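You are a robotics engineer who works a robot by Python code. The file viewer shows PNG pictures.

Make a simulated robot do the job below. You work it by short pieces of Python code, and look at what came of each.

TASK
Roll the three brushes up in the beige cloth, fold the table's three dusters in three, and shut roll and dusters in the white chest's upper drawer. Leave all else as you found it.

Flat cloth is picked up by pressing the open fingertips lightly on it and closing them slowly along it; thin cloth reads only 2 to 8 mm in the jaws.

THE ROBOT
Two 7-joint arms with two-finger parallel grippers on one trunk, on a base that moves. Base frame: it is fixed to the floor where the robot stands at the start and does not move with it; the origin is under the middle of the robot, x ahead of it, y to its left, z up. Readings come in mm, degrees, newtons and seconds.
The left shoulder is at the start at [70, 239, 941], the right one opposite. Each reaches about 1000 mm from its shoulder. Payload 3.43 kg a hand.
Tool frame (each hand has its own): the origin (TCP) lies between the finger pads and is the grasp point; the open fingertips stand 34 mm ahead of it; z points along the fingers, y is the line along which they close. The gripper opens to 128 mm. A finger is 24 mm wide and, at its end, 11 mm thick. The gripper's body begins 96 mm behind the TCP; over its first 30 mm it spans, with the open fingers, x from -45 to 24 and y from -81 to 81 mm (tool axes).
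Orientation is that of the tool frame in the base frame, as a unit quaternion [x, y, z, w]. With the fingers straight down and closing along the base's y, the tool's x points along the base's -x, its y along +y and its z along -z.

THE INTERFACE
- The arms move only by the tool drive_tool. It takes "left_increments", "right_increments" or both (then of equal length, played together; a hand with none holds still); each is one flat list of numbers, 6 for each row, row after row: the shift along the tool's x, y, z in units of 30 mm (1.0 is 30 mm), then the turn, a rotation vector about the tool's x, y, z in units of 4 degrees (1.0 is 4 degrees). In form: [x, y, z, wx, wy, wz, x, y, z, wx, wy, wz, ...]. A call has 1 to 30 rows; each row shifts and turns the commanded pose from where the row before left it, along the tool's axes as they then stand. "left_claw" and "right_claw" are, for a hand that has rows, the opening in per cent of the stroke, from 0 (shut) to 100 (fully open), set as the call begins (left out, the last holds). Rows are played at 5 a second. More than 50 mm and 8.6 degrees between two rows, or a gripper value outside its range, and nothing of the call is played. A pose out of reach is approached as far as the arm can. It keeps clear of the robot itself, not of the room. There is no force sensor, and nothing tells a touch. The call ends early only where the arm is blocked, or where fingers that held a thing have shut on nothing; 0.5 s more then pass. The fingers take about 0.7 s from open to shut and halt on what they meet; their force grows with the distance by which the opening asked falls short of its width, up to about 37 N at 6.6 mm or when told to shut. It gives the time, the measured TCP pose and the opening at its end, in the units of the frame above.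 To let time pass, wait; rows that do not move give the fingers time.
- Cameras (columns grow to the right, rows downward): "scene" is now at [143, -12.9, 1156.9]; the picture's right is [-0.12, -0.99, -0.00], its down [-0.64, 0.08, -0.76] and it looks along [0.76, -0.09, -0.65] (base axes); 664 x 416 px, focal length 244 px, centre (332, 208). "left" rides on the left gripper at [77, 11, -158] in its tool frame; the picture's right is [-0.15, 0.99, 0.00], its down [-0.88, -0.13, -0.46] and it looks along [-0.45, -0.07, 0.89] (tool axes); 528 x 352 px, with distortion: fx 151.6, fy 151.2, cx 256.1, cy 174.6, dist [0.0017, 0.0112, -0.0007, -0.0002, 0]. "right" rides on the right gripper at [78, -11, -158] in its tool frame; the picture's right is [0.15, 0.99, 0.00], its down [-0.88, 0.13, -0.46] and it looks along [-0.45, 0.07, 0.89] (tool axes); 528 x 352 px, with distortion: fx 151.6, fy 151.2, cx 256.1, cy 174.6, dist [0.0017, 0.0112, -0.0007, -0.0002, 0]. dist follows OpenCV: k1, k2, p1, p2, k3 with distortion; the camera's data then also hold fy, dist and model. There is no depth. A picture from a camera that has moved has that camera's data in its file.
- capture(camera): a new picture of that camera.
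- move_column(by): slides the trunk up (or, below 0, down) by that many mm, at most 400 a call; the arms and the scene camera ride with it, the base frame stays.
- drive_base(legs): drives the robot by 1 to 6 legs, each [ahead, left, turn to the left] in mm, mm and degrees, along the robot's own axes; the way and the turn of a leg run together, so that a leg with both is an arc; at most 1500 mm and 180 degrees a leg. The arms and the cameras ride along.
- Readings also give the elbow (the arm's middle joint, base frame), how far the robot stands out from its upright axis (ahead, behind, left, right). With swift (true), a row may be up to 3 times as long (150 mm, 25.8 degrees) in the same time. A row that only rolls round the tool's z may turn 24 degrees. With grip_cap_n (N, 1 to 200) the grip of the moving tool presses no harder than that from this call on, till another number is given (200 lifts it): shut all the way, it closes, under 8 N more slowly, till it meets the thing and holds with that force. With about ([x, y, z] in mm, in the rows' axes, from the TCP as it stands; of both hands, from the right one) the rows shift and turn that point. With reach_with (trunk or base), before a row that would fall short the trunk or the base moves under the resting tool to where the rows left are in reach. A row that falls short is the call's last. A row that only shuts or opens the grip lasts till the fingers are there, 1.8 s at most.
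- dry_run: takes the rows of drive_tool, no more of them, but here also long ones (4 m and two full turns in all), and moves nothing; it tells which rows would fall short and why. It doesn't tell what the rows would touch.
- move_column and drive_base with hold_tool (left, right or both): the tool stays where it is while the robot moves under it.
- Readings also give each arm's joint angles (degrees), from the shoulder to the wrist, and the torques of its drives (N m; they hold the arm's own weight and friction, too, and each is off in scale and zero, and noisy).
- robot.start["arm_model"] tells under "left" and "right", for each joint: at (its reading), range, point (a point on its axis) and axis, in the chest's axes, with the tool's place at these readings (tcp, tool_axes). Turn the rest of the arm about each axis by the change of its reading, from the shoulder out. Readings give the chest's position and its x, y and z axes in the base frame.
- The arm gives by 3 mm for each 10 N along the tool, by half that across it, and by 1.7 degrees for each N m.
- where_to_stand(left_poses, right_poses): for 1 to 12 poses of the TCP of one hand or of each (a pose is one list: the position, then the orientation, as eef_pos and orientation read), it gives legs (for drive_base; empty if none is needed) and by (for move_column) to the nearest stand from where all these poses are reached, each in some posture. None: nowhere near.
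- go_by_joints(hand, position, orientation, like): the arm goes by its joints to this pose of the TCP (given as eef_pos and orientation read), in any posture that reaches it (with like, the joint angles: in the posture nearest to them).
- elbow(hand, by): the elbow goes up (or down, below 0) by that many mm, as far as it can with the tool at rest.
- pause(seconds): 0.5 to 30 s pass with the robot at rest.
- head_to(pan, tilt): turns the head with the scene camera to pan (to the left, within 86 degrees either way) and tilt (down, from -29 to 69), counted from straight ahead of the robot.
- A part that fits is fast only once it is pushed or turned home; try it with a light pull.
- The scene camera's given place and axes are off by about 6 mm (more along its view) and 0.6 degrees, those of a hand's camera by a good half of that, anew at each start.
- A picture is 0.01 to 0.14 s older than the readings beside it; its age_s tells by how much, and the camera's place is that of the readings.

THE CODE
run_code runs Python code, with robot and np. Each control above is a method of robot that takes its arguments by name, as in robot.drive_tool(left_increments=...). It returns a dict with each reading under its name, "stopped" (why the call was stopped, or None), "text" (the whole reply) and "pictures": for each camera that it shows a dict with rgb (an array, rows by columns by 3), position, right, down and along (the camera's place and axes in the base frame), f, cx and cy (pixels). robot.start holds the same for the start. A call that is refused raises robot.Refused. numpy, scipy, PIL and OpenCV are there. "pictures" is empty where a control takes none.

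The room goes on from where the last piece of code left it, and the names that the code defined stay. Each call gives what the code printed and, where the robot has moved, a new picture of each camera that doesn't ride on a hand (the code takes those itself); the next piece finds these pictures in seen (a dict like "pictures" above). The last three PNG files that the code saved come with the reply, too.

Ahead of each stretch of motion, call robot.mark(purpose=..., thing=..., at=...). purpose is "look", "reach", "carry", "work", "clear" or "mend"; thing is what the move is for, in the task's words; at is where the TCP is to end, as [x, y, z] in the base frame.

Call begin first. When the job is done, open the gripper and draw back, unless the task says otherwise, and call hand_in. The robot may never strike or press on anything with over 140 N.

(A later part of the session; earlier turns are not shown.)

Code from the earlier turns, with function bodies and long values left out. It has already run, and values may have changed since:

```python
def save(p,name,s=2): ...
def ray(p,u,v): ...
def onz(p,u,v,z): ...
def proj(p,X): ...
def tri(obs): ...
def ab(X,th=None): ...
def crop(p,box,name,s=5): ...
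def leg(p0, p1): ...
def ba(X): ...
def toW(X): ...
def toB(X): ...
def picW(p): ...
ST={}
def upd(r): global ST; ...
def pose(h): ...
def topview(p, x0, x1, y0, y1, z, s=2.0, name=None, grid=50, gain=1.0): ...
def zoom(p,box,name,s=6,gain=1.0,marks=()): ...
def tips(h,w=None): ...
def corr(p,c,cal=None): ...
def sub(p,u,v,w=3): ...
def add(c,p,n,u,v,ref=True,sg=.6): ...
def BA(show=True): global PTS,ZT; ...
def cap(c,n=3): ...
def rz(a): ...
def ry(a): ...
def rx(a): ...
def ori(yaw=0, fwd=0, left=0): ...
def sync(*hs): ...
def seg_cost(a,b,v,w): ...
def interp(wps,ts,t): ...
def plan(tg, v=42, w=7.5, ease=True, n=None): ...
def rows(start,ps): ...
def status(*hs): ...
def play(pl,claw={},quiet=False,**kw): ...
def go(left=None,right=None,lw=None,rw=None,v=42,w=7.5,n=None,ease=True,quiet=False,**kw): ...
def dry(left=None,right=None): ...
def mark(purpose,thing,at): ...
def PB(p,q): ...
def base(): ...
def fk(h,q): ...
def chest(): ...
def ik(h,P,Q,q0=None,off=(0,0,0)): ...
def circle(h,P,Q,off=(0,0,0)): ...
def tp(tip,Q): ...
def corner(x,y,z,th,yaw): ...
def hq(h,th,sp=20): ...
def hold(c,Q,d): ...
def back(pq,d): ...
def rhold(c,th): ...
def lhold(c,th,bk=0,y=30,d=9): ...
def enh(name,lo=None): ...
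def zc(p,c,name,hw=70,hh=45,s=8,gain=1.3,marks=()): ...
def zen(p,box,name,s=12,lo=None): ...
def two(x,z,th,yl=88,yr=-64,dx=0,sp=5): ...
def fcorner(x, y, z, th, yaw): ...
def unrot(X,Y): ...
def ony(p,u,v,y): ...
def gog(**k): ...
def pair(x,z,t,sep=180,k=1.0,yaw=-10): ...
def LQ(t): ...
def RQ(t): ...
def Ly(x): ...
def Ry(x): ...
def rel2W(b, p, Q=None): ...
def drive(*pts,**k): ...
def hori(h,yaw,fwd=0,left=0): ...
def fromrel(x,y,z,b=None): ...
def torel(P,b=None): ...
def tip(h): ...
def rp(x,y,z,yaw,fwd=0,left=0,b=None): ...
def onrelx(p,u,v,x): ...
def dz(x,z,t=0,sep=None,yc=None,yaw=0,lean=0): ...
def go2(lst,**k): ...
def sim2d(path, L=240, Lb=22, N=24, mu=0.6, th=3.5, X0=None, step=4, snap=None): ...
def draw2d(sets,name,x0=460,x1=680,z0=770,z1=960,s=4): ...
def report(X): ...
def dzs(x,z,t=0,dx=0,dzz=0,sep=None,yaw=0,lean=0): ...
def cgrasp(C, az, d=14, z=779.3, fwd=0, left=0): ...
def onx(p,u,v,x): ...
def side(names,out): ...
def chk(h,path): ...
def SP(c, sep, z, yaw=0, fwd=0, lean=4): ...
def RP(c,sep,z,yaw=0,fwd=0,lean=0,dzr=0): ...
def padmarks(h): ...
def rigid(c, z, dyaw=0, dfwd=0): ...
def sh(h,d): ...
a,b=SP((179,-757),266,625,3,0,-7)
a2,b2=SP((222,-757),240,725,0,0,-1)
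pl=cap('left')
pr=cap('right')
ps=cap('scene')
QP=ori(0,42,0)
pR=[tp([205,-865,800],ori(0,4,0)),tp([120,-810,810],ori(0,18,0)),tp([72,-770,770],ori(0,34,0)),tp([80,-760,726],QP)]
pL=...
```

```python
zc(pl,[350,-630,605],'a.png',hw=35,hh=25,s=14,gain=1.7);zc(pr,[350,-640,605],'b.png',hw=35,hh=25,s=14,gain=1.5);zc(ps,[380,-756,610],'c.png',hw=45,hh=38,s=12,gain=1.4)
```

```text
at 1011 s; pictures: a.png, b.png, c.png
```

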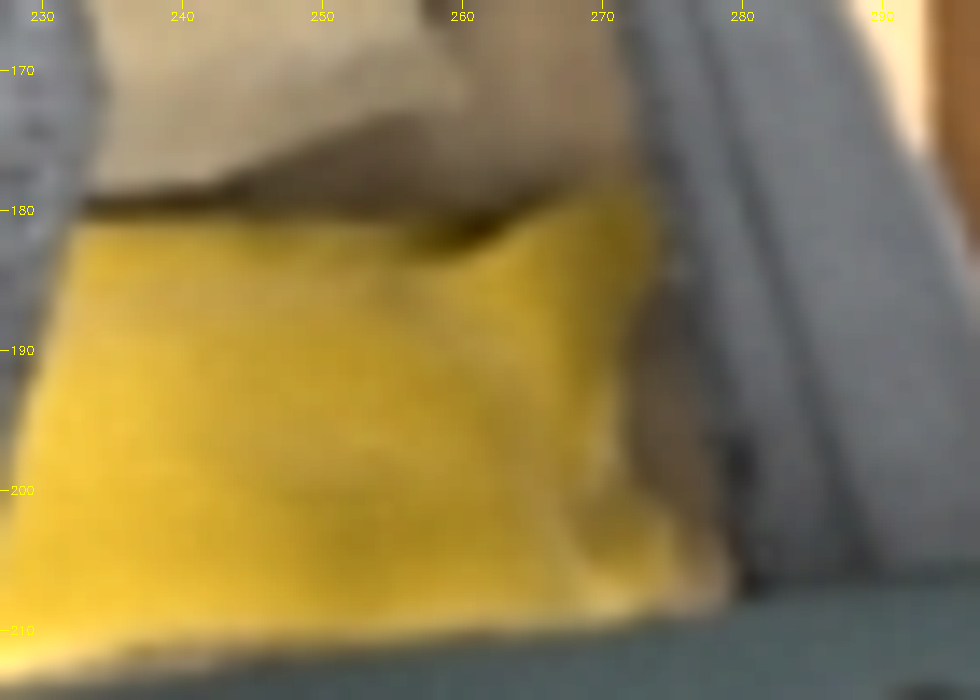

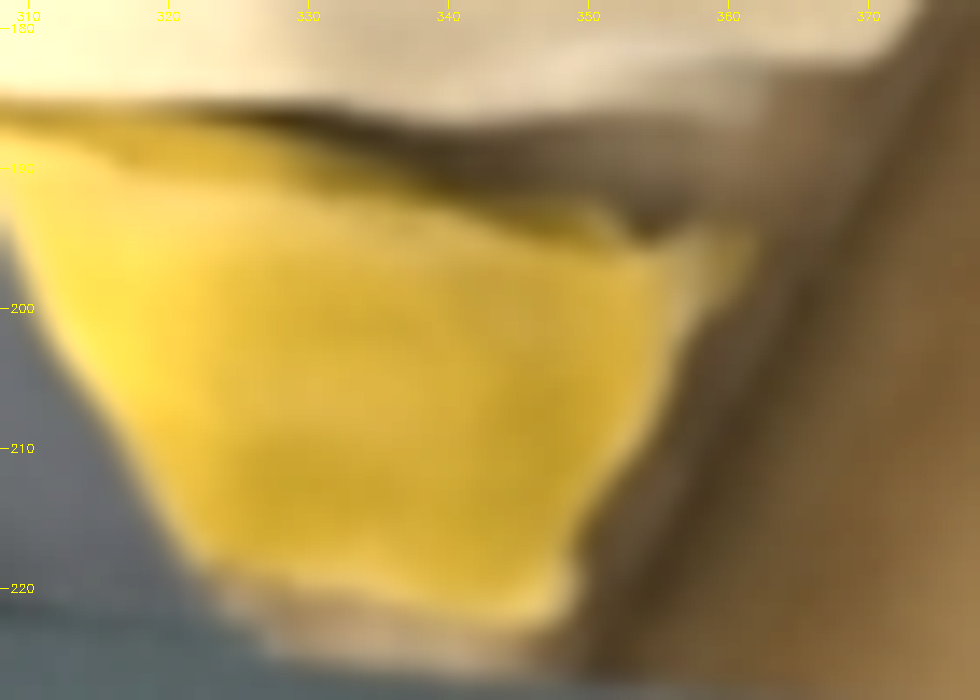

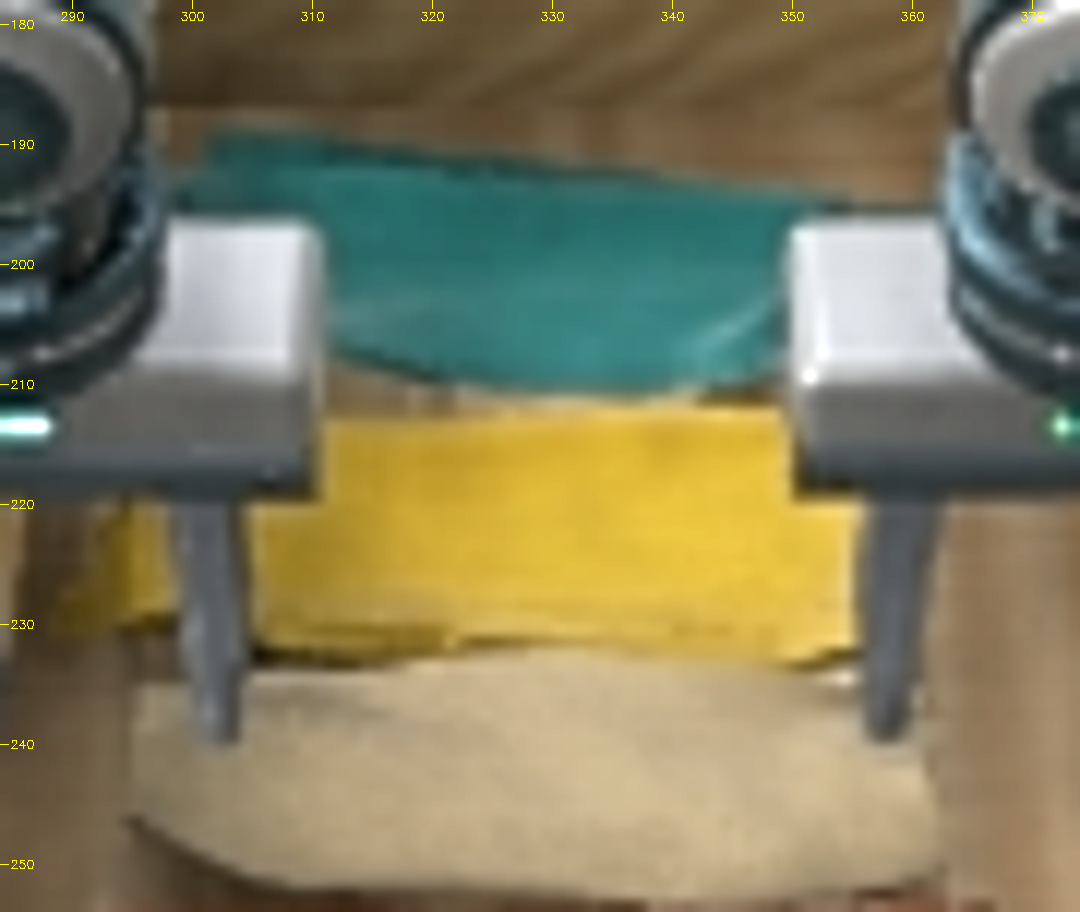

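```python
mark('reach','upper drawer',[57,-760,751])
go(left=pL,right=pR,lw=70,rw=0,grip_cap_n=200)
pl=cap('left');pr=cap('right');ps=cap('scene')
topview(ps,150,560,-950,-560,606,s=2.2,name='c.png',gain=1.2);topview(pl,110,560,-950,-560,606,s=2.2,name='a.png',gain=1.4);save(pr,'r.png')
```

```text
left P [ 248.6 -524.1  918.3] err [-0.5  0.9 -0.2] ang 0.4 w 69.6 q [  99   46 -111  119   78  -71   76] elb [  77. -225. 1247.]
right P [  57.6 -759.8  750.4] err [ 0.4  0.2 -0.9] ang 0.4 w 0.0 q [  62    5 -126  130   14 -114  133] elb [  125. -1001.   991.]
at 1015 s; pictures: scene, c.png, a.png, r.png
```

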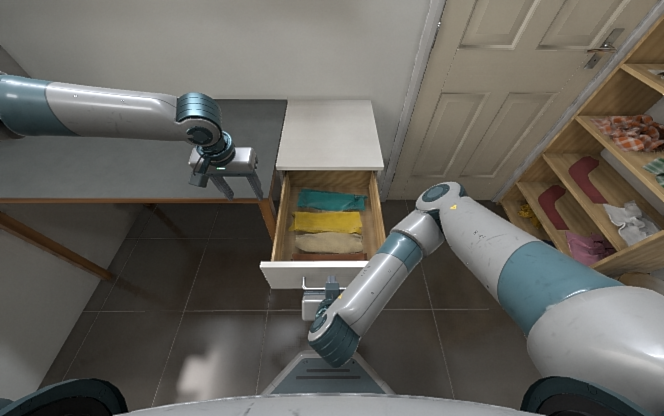

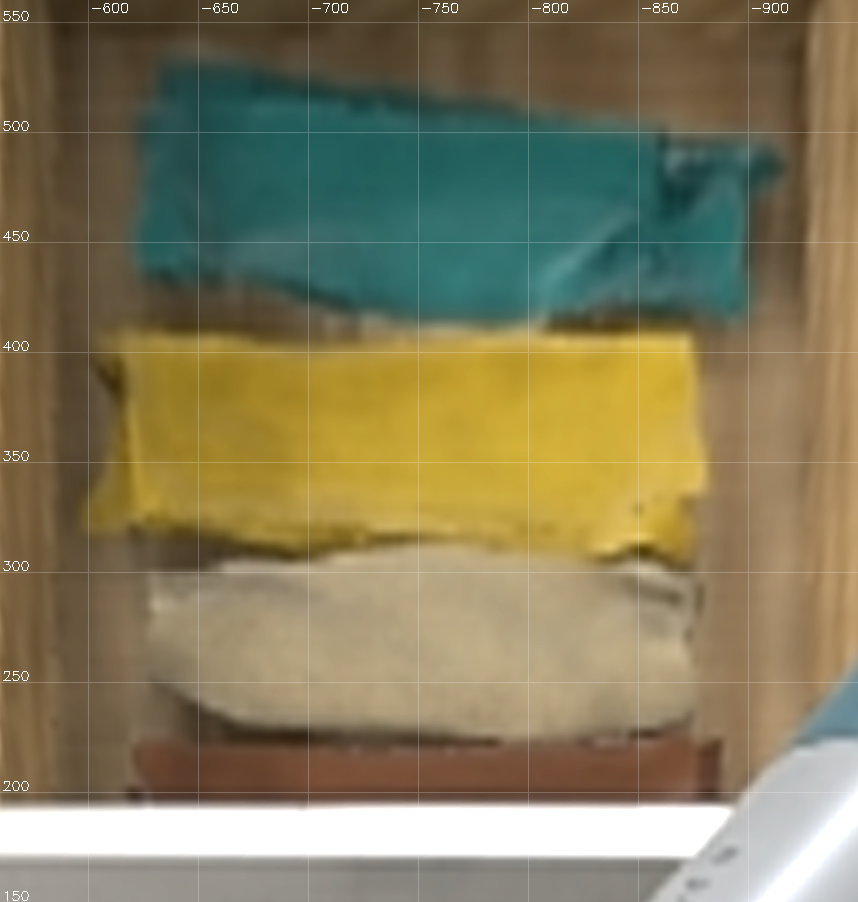

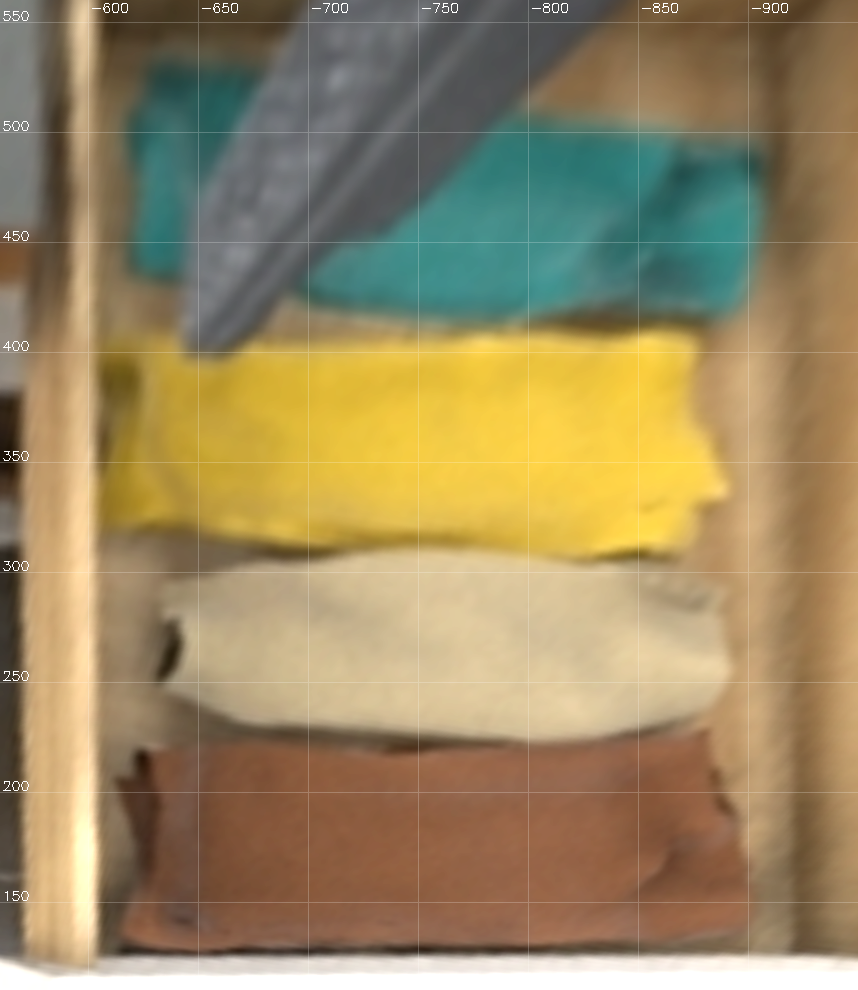

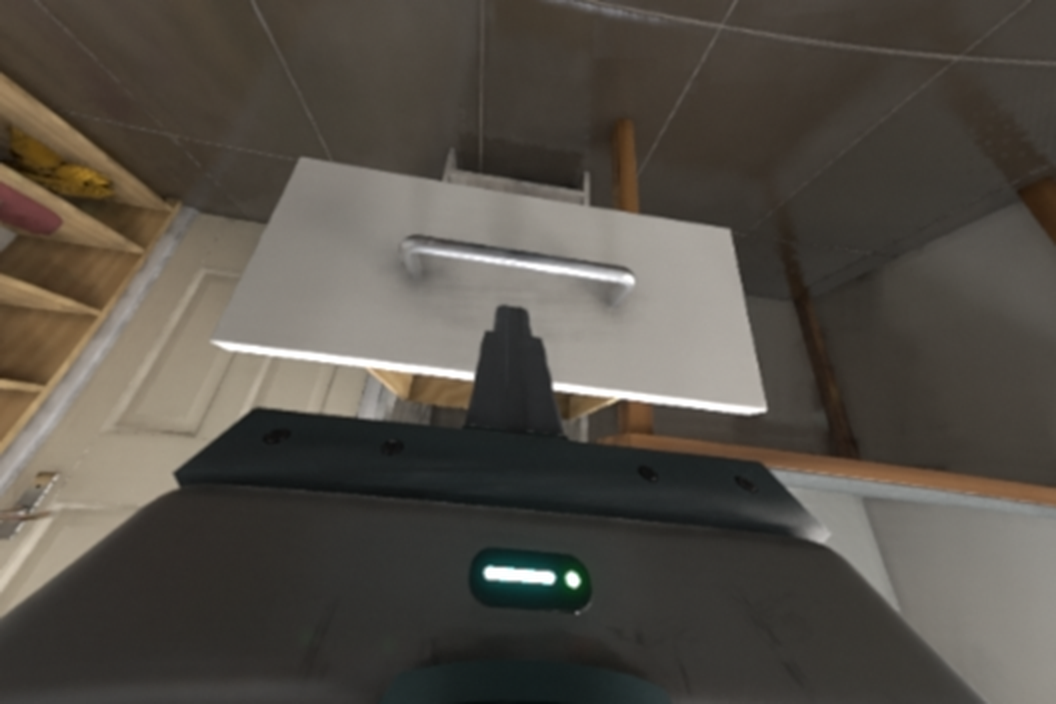

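```python
mark('work','upper drawer',[460,-760,751])
go(right=[tp([106,-760,726],QP)],n=4,ease=False,quiet=True)
go(right=[tp([470,-760,724],QP)],v=22)
print(tip('right'))
pr=cap('right');ps=cap('scene');pl=cap('left');save(pr,'r.png');save(pl,'l.png')
```

```text
right P [ 443.1 -758.3  747.5] err [-4.1  1.7 -1.8] ang 0.8 w 0.0 q [  78    9 -117   77   34  -57  101] elb [  171. -1026.  1103.]
[ 465.6 -758.2  721.9]
at 1020 s; pictures: scene, r.png, l.png
```

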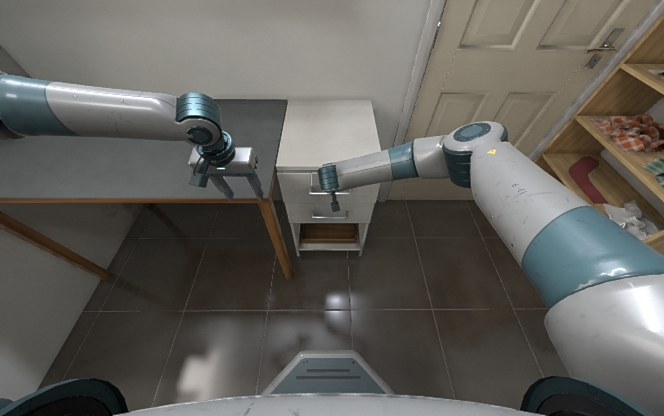

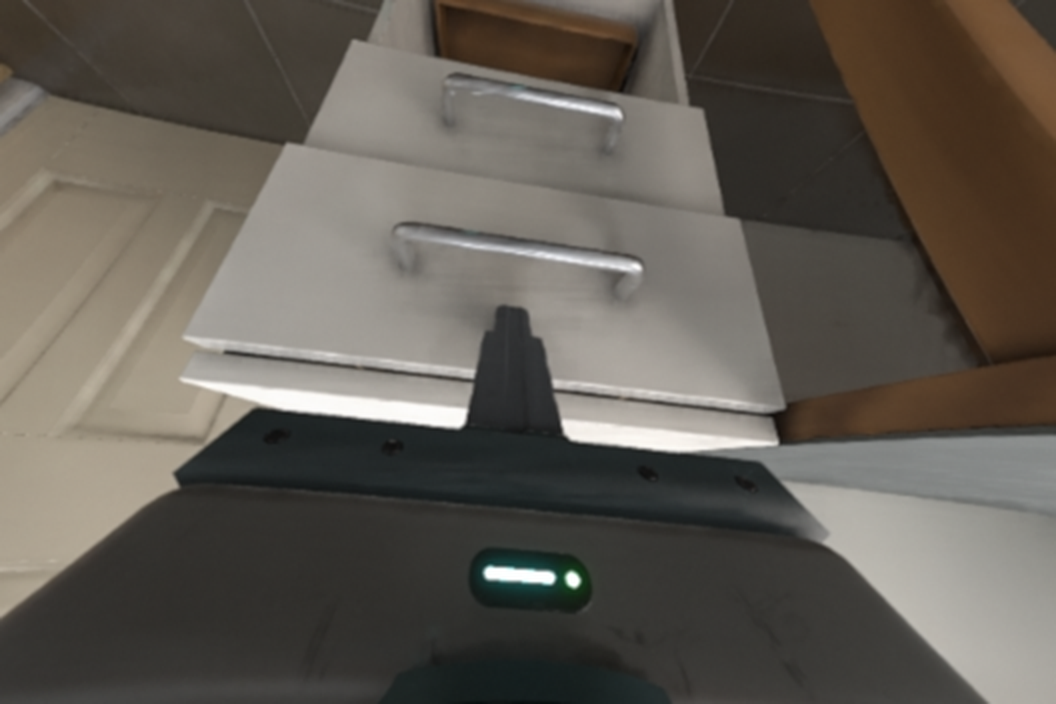

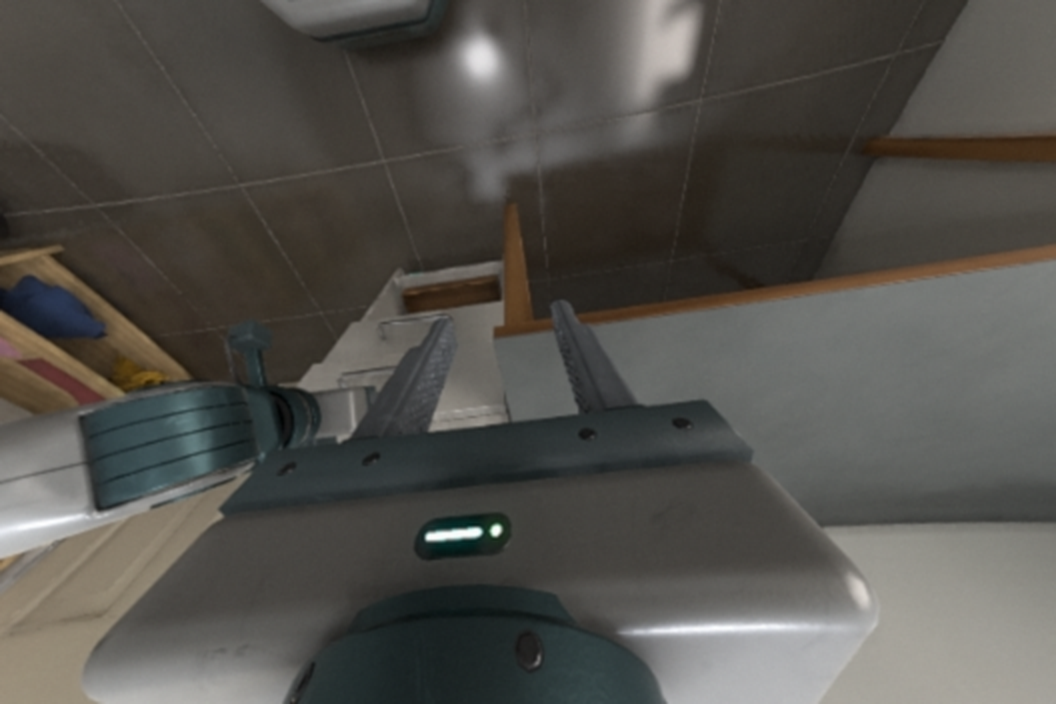

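```python
zoom(pr,(80,10,410,230),'a.png',s=4,gain=1.3)
print('bar',onz(pr,259,123.3,681))
print('top edge',onz(pr,160,178.5,756),onz(pr,330,198.5,756))
```

```text
bar [ 439.5 -760.3  681. ]
top edge [ 479.2 -874.7  756. ] [ 480.1 -650.   756. ]
at 1020 s; pictures: a.png
```

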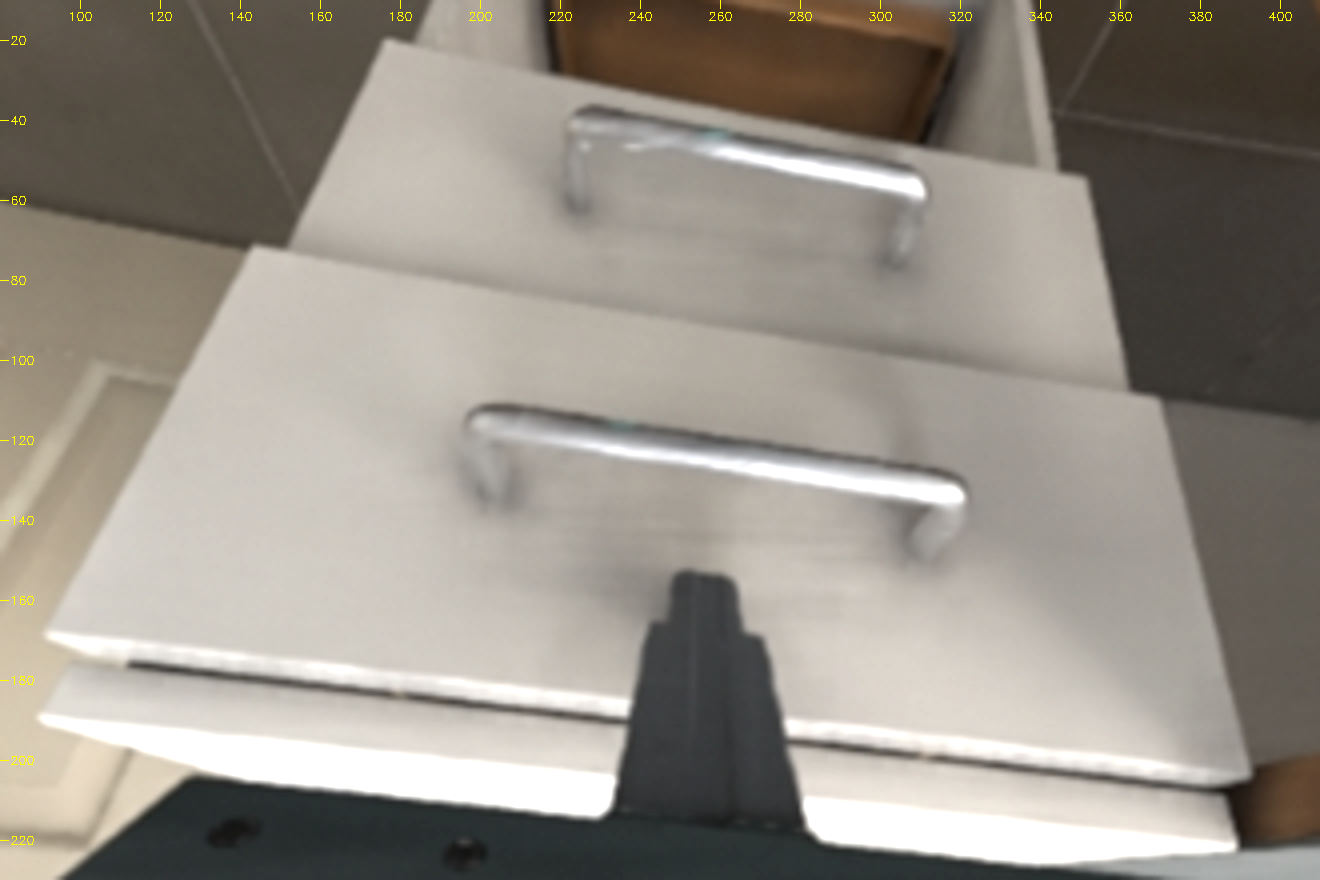

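```python
gog(right=[tp([487,-760,724],QP)],n=6,ease=False)
print(tip('right'))
pr=cap('right');zoom(pr,(80,10,410,230),'a.png',s=4,gain=1.3)
print('bar',onz(pr,259,123.3,681))
```

```text
right P [ 456.7 -758.2  747.5] err [-7.6  1.8 -1.8] ang 1.0 w 0.0 q [  77    8 -117   74   35  -55   98] elb [  171. -1021.  1102.]
[ 479.  -758.1  721.9]
bar [ 452.9 -760.4  681. ]
at 1022 s; pictures: scene, a.png
```

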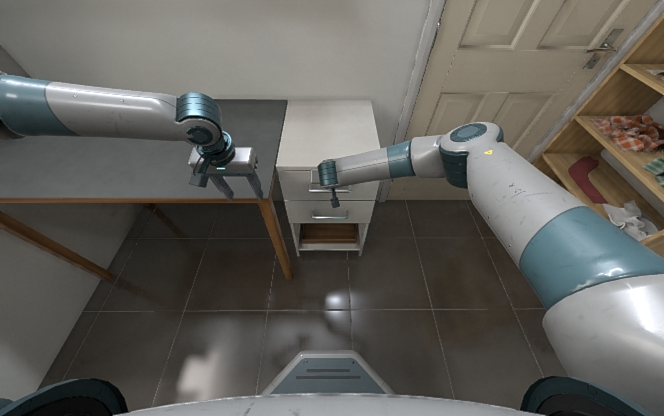

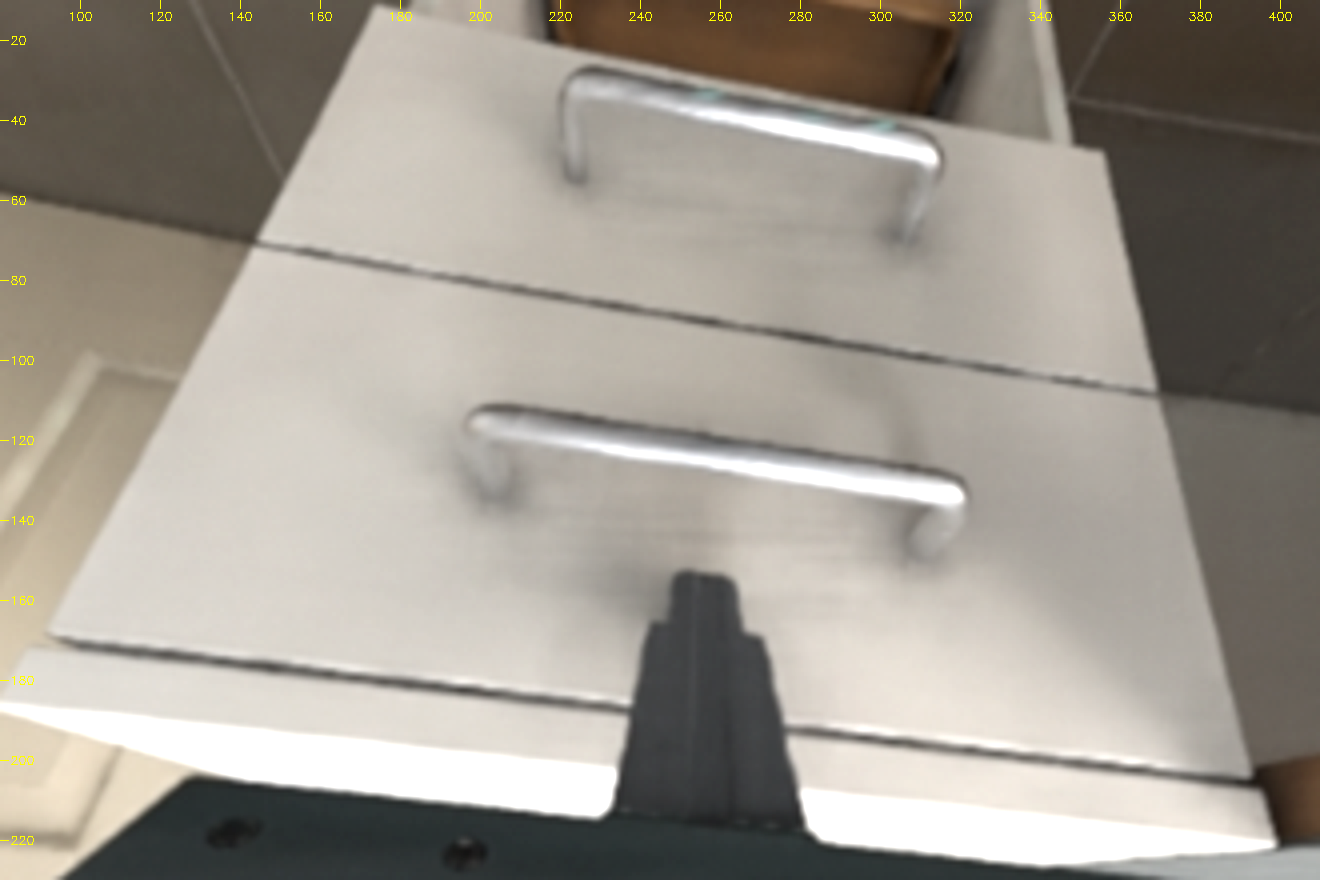

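```python
mark('clear','upper drawer',[270,-880,890])
go(right=[tp([440,-765,752],QP),tp([290,-880,865],ori(0,22,0))],rw=100,v=40)
pr=cap('right');ps=cap('scene');pl=cap('left')
save(ps,'s.png');save(pr,'r.png');zc(ps,[489,-755,660],'c.png',hw=70,hh=55,s=8,gain=1.1)
print(ST['left_grip_width'],ST['right_grip_width'],tip('left'),tip('right'))
```

```text
right P [ 277.3 -880.3  895.1] err [-0.  -0.3 -1.4] ang 0.2 w 100.2 q [  97   32 -114  119   61  -69   96] elb [  134. -1192.  1240.]
69.6 100.2 [ 254.6 -524.9  884.9] [ 290.  -880.1  863.6]
at 1024 s; pictures: scene, s.png, r.png, c.png
```

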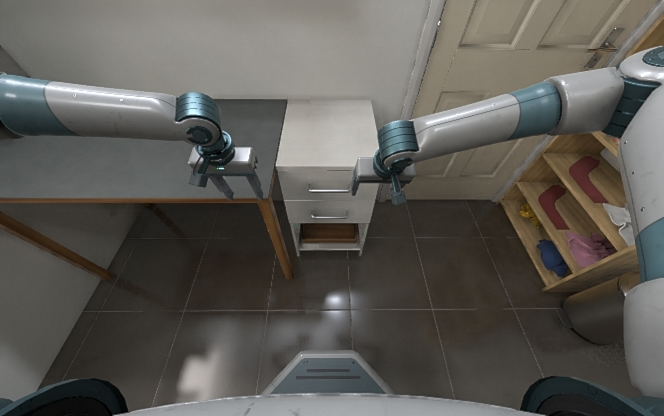

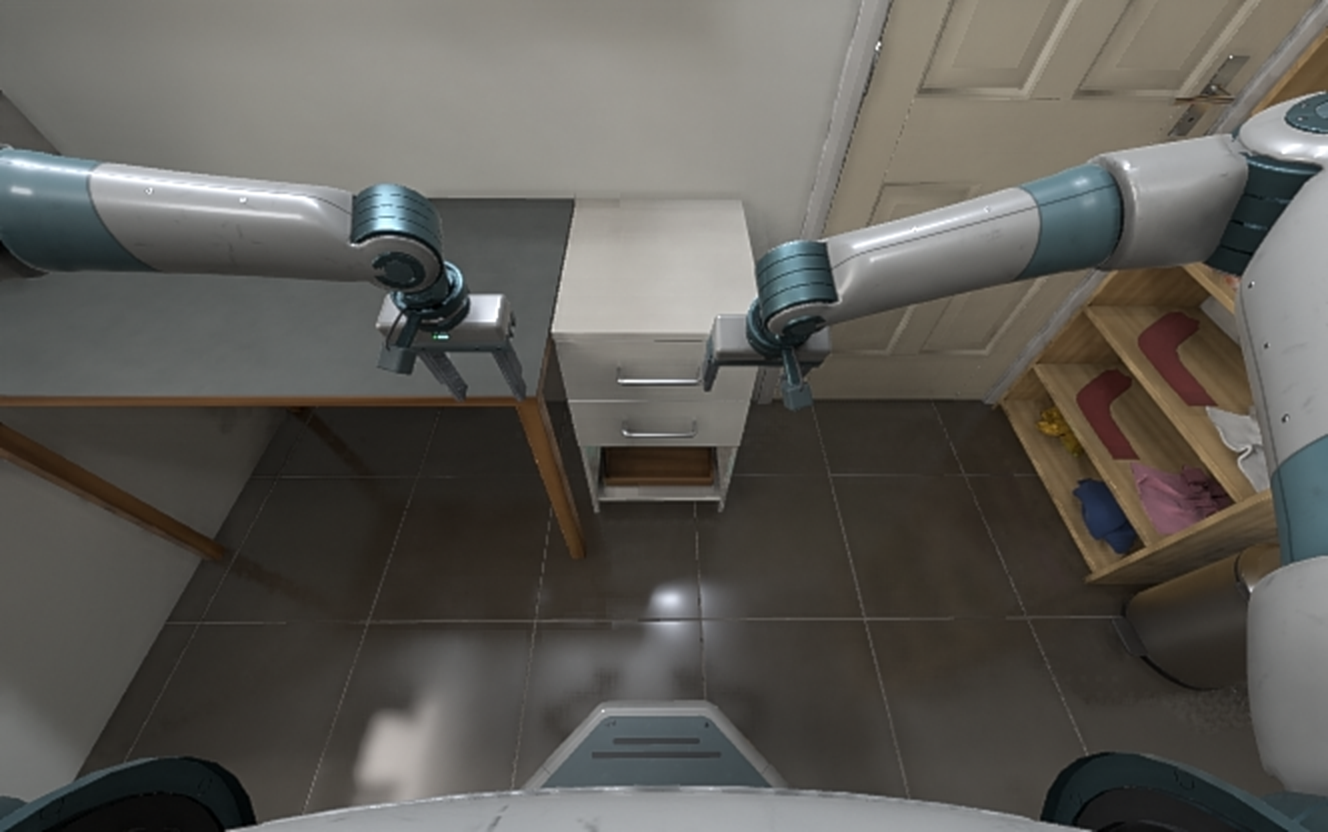

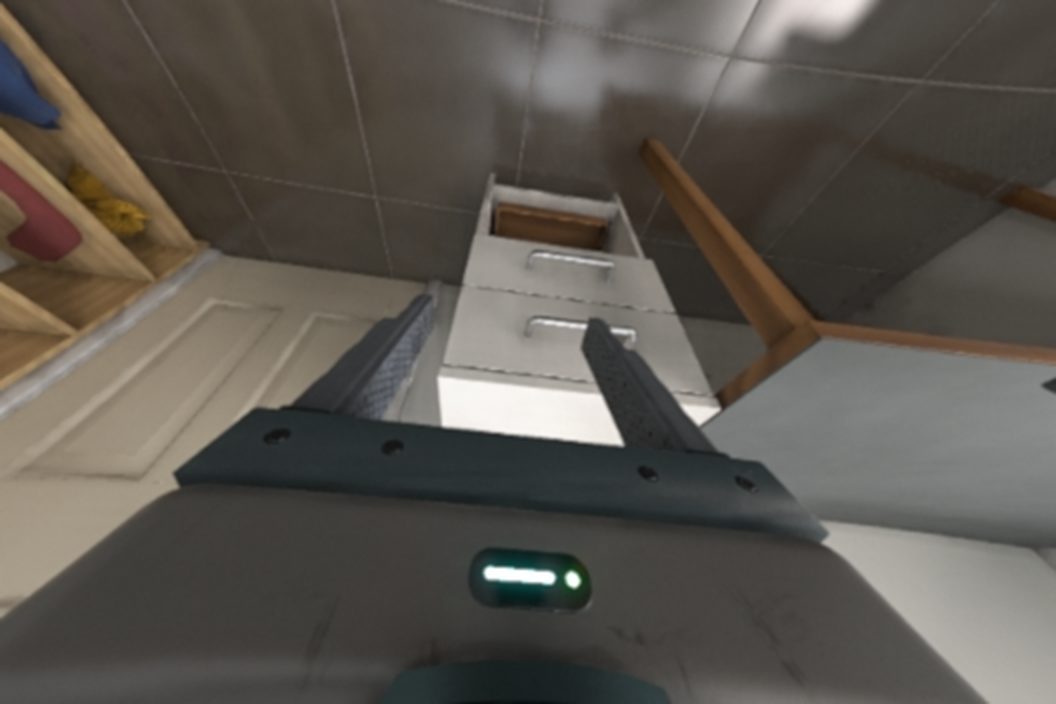

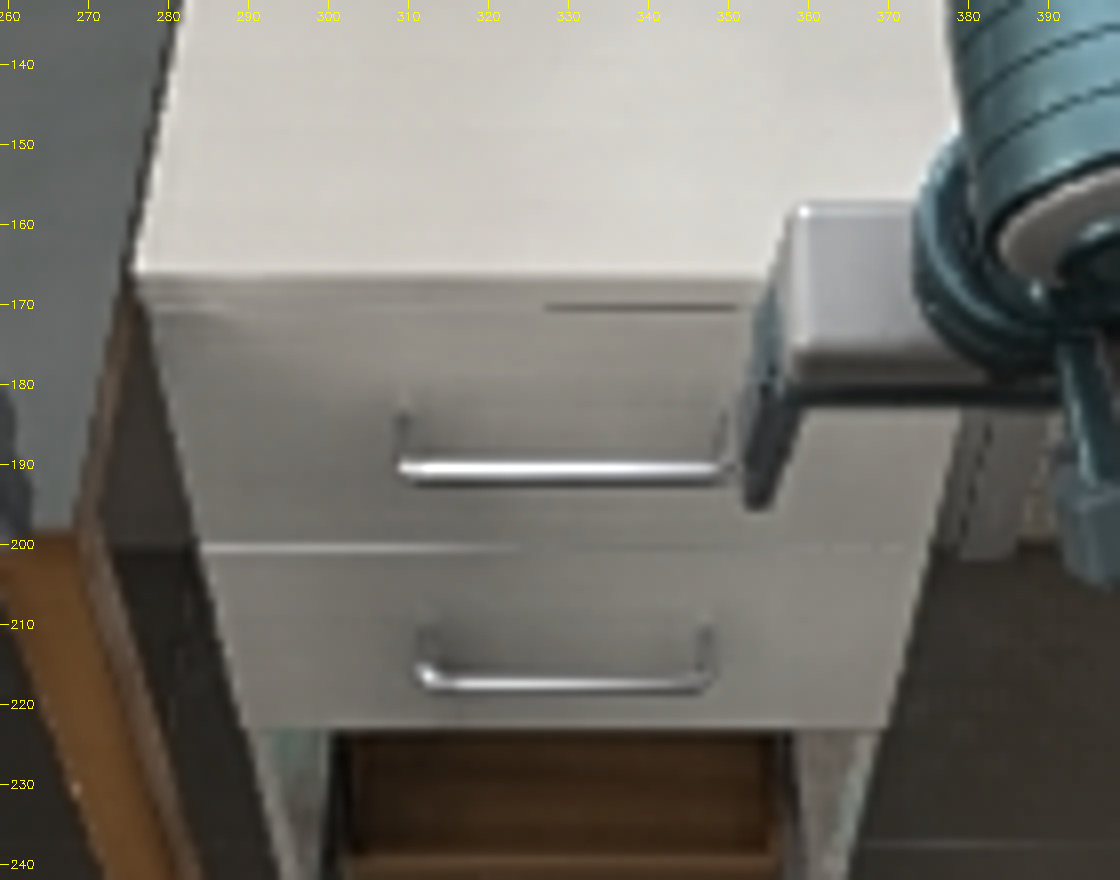

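Request:
hand_in()

```text
Handed in.
```

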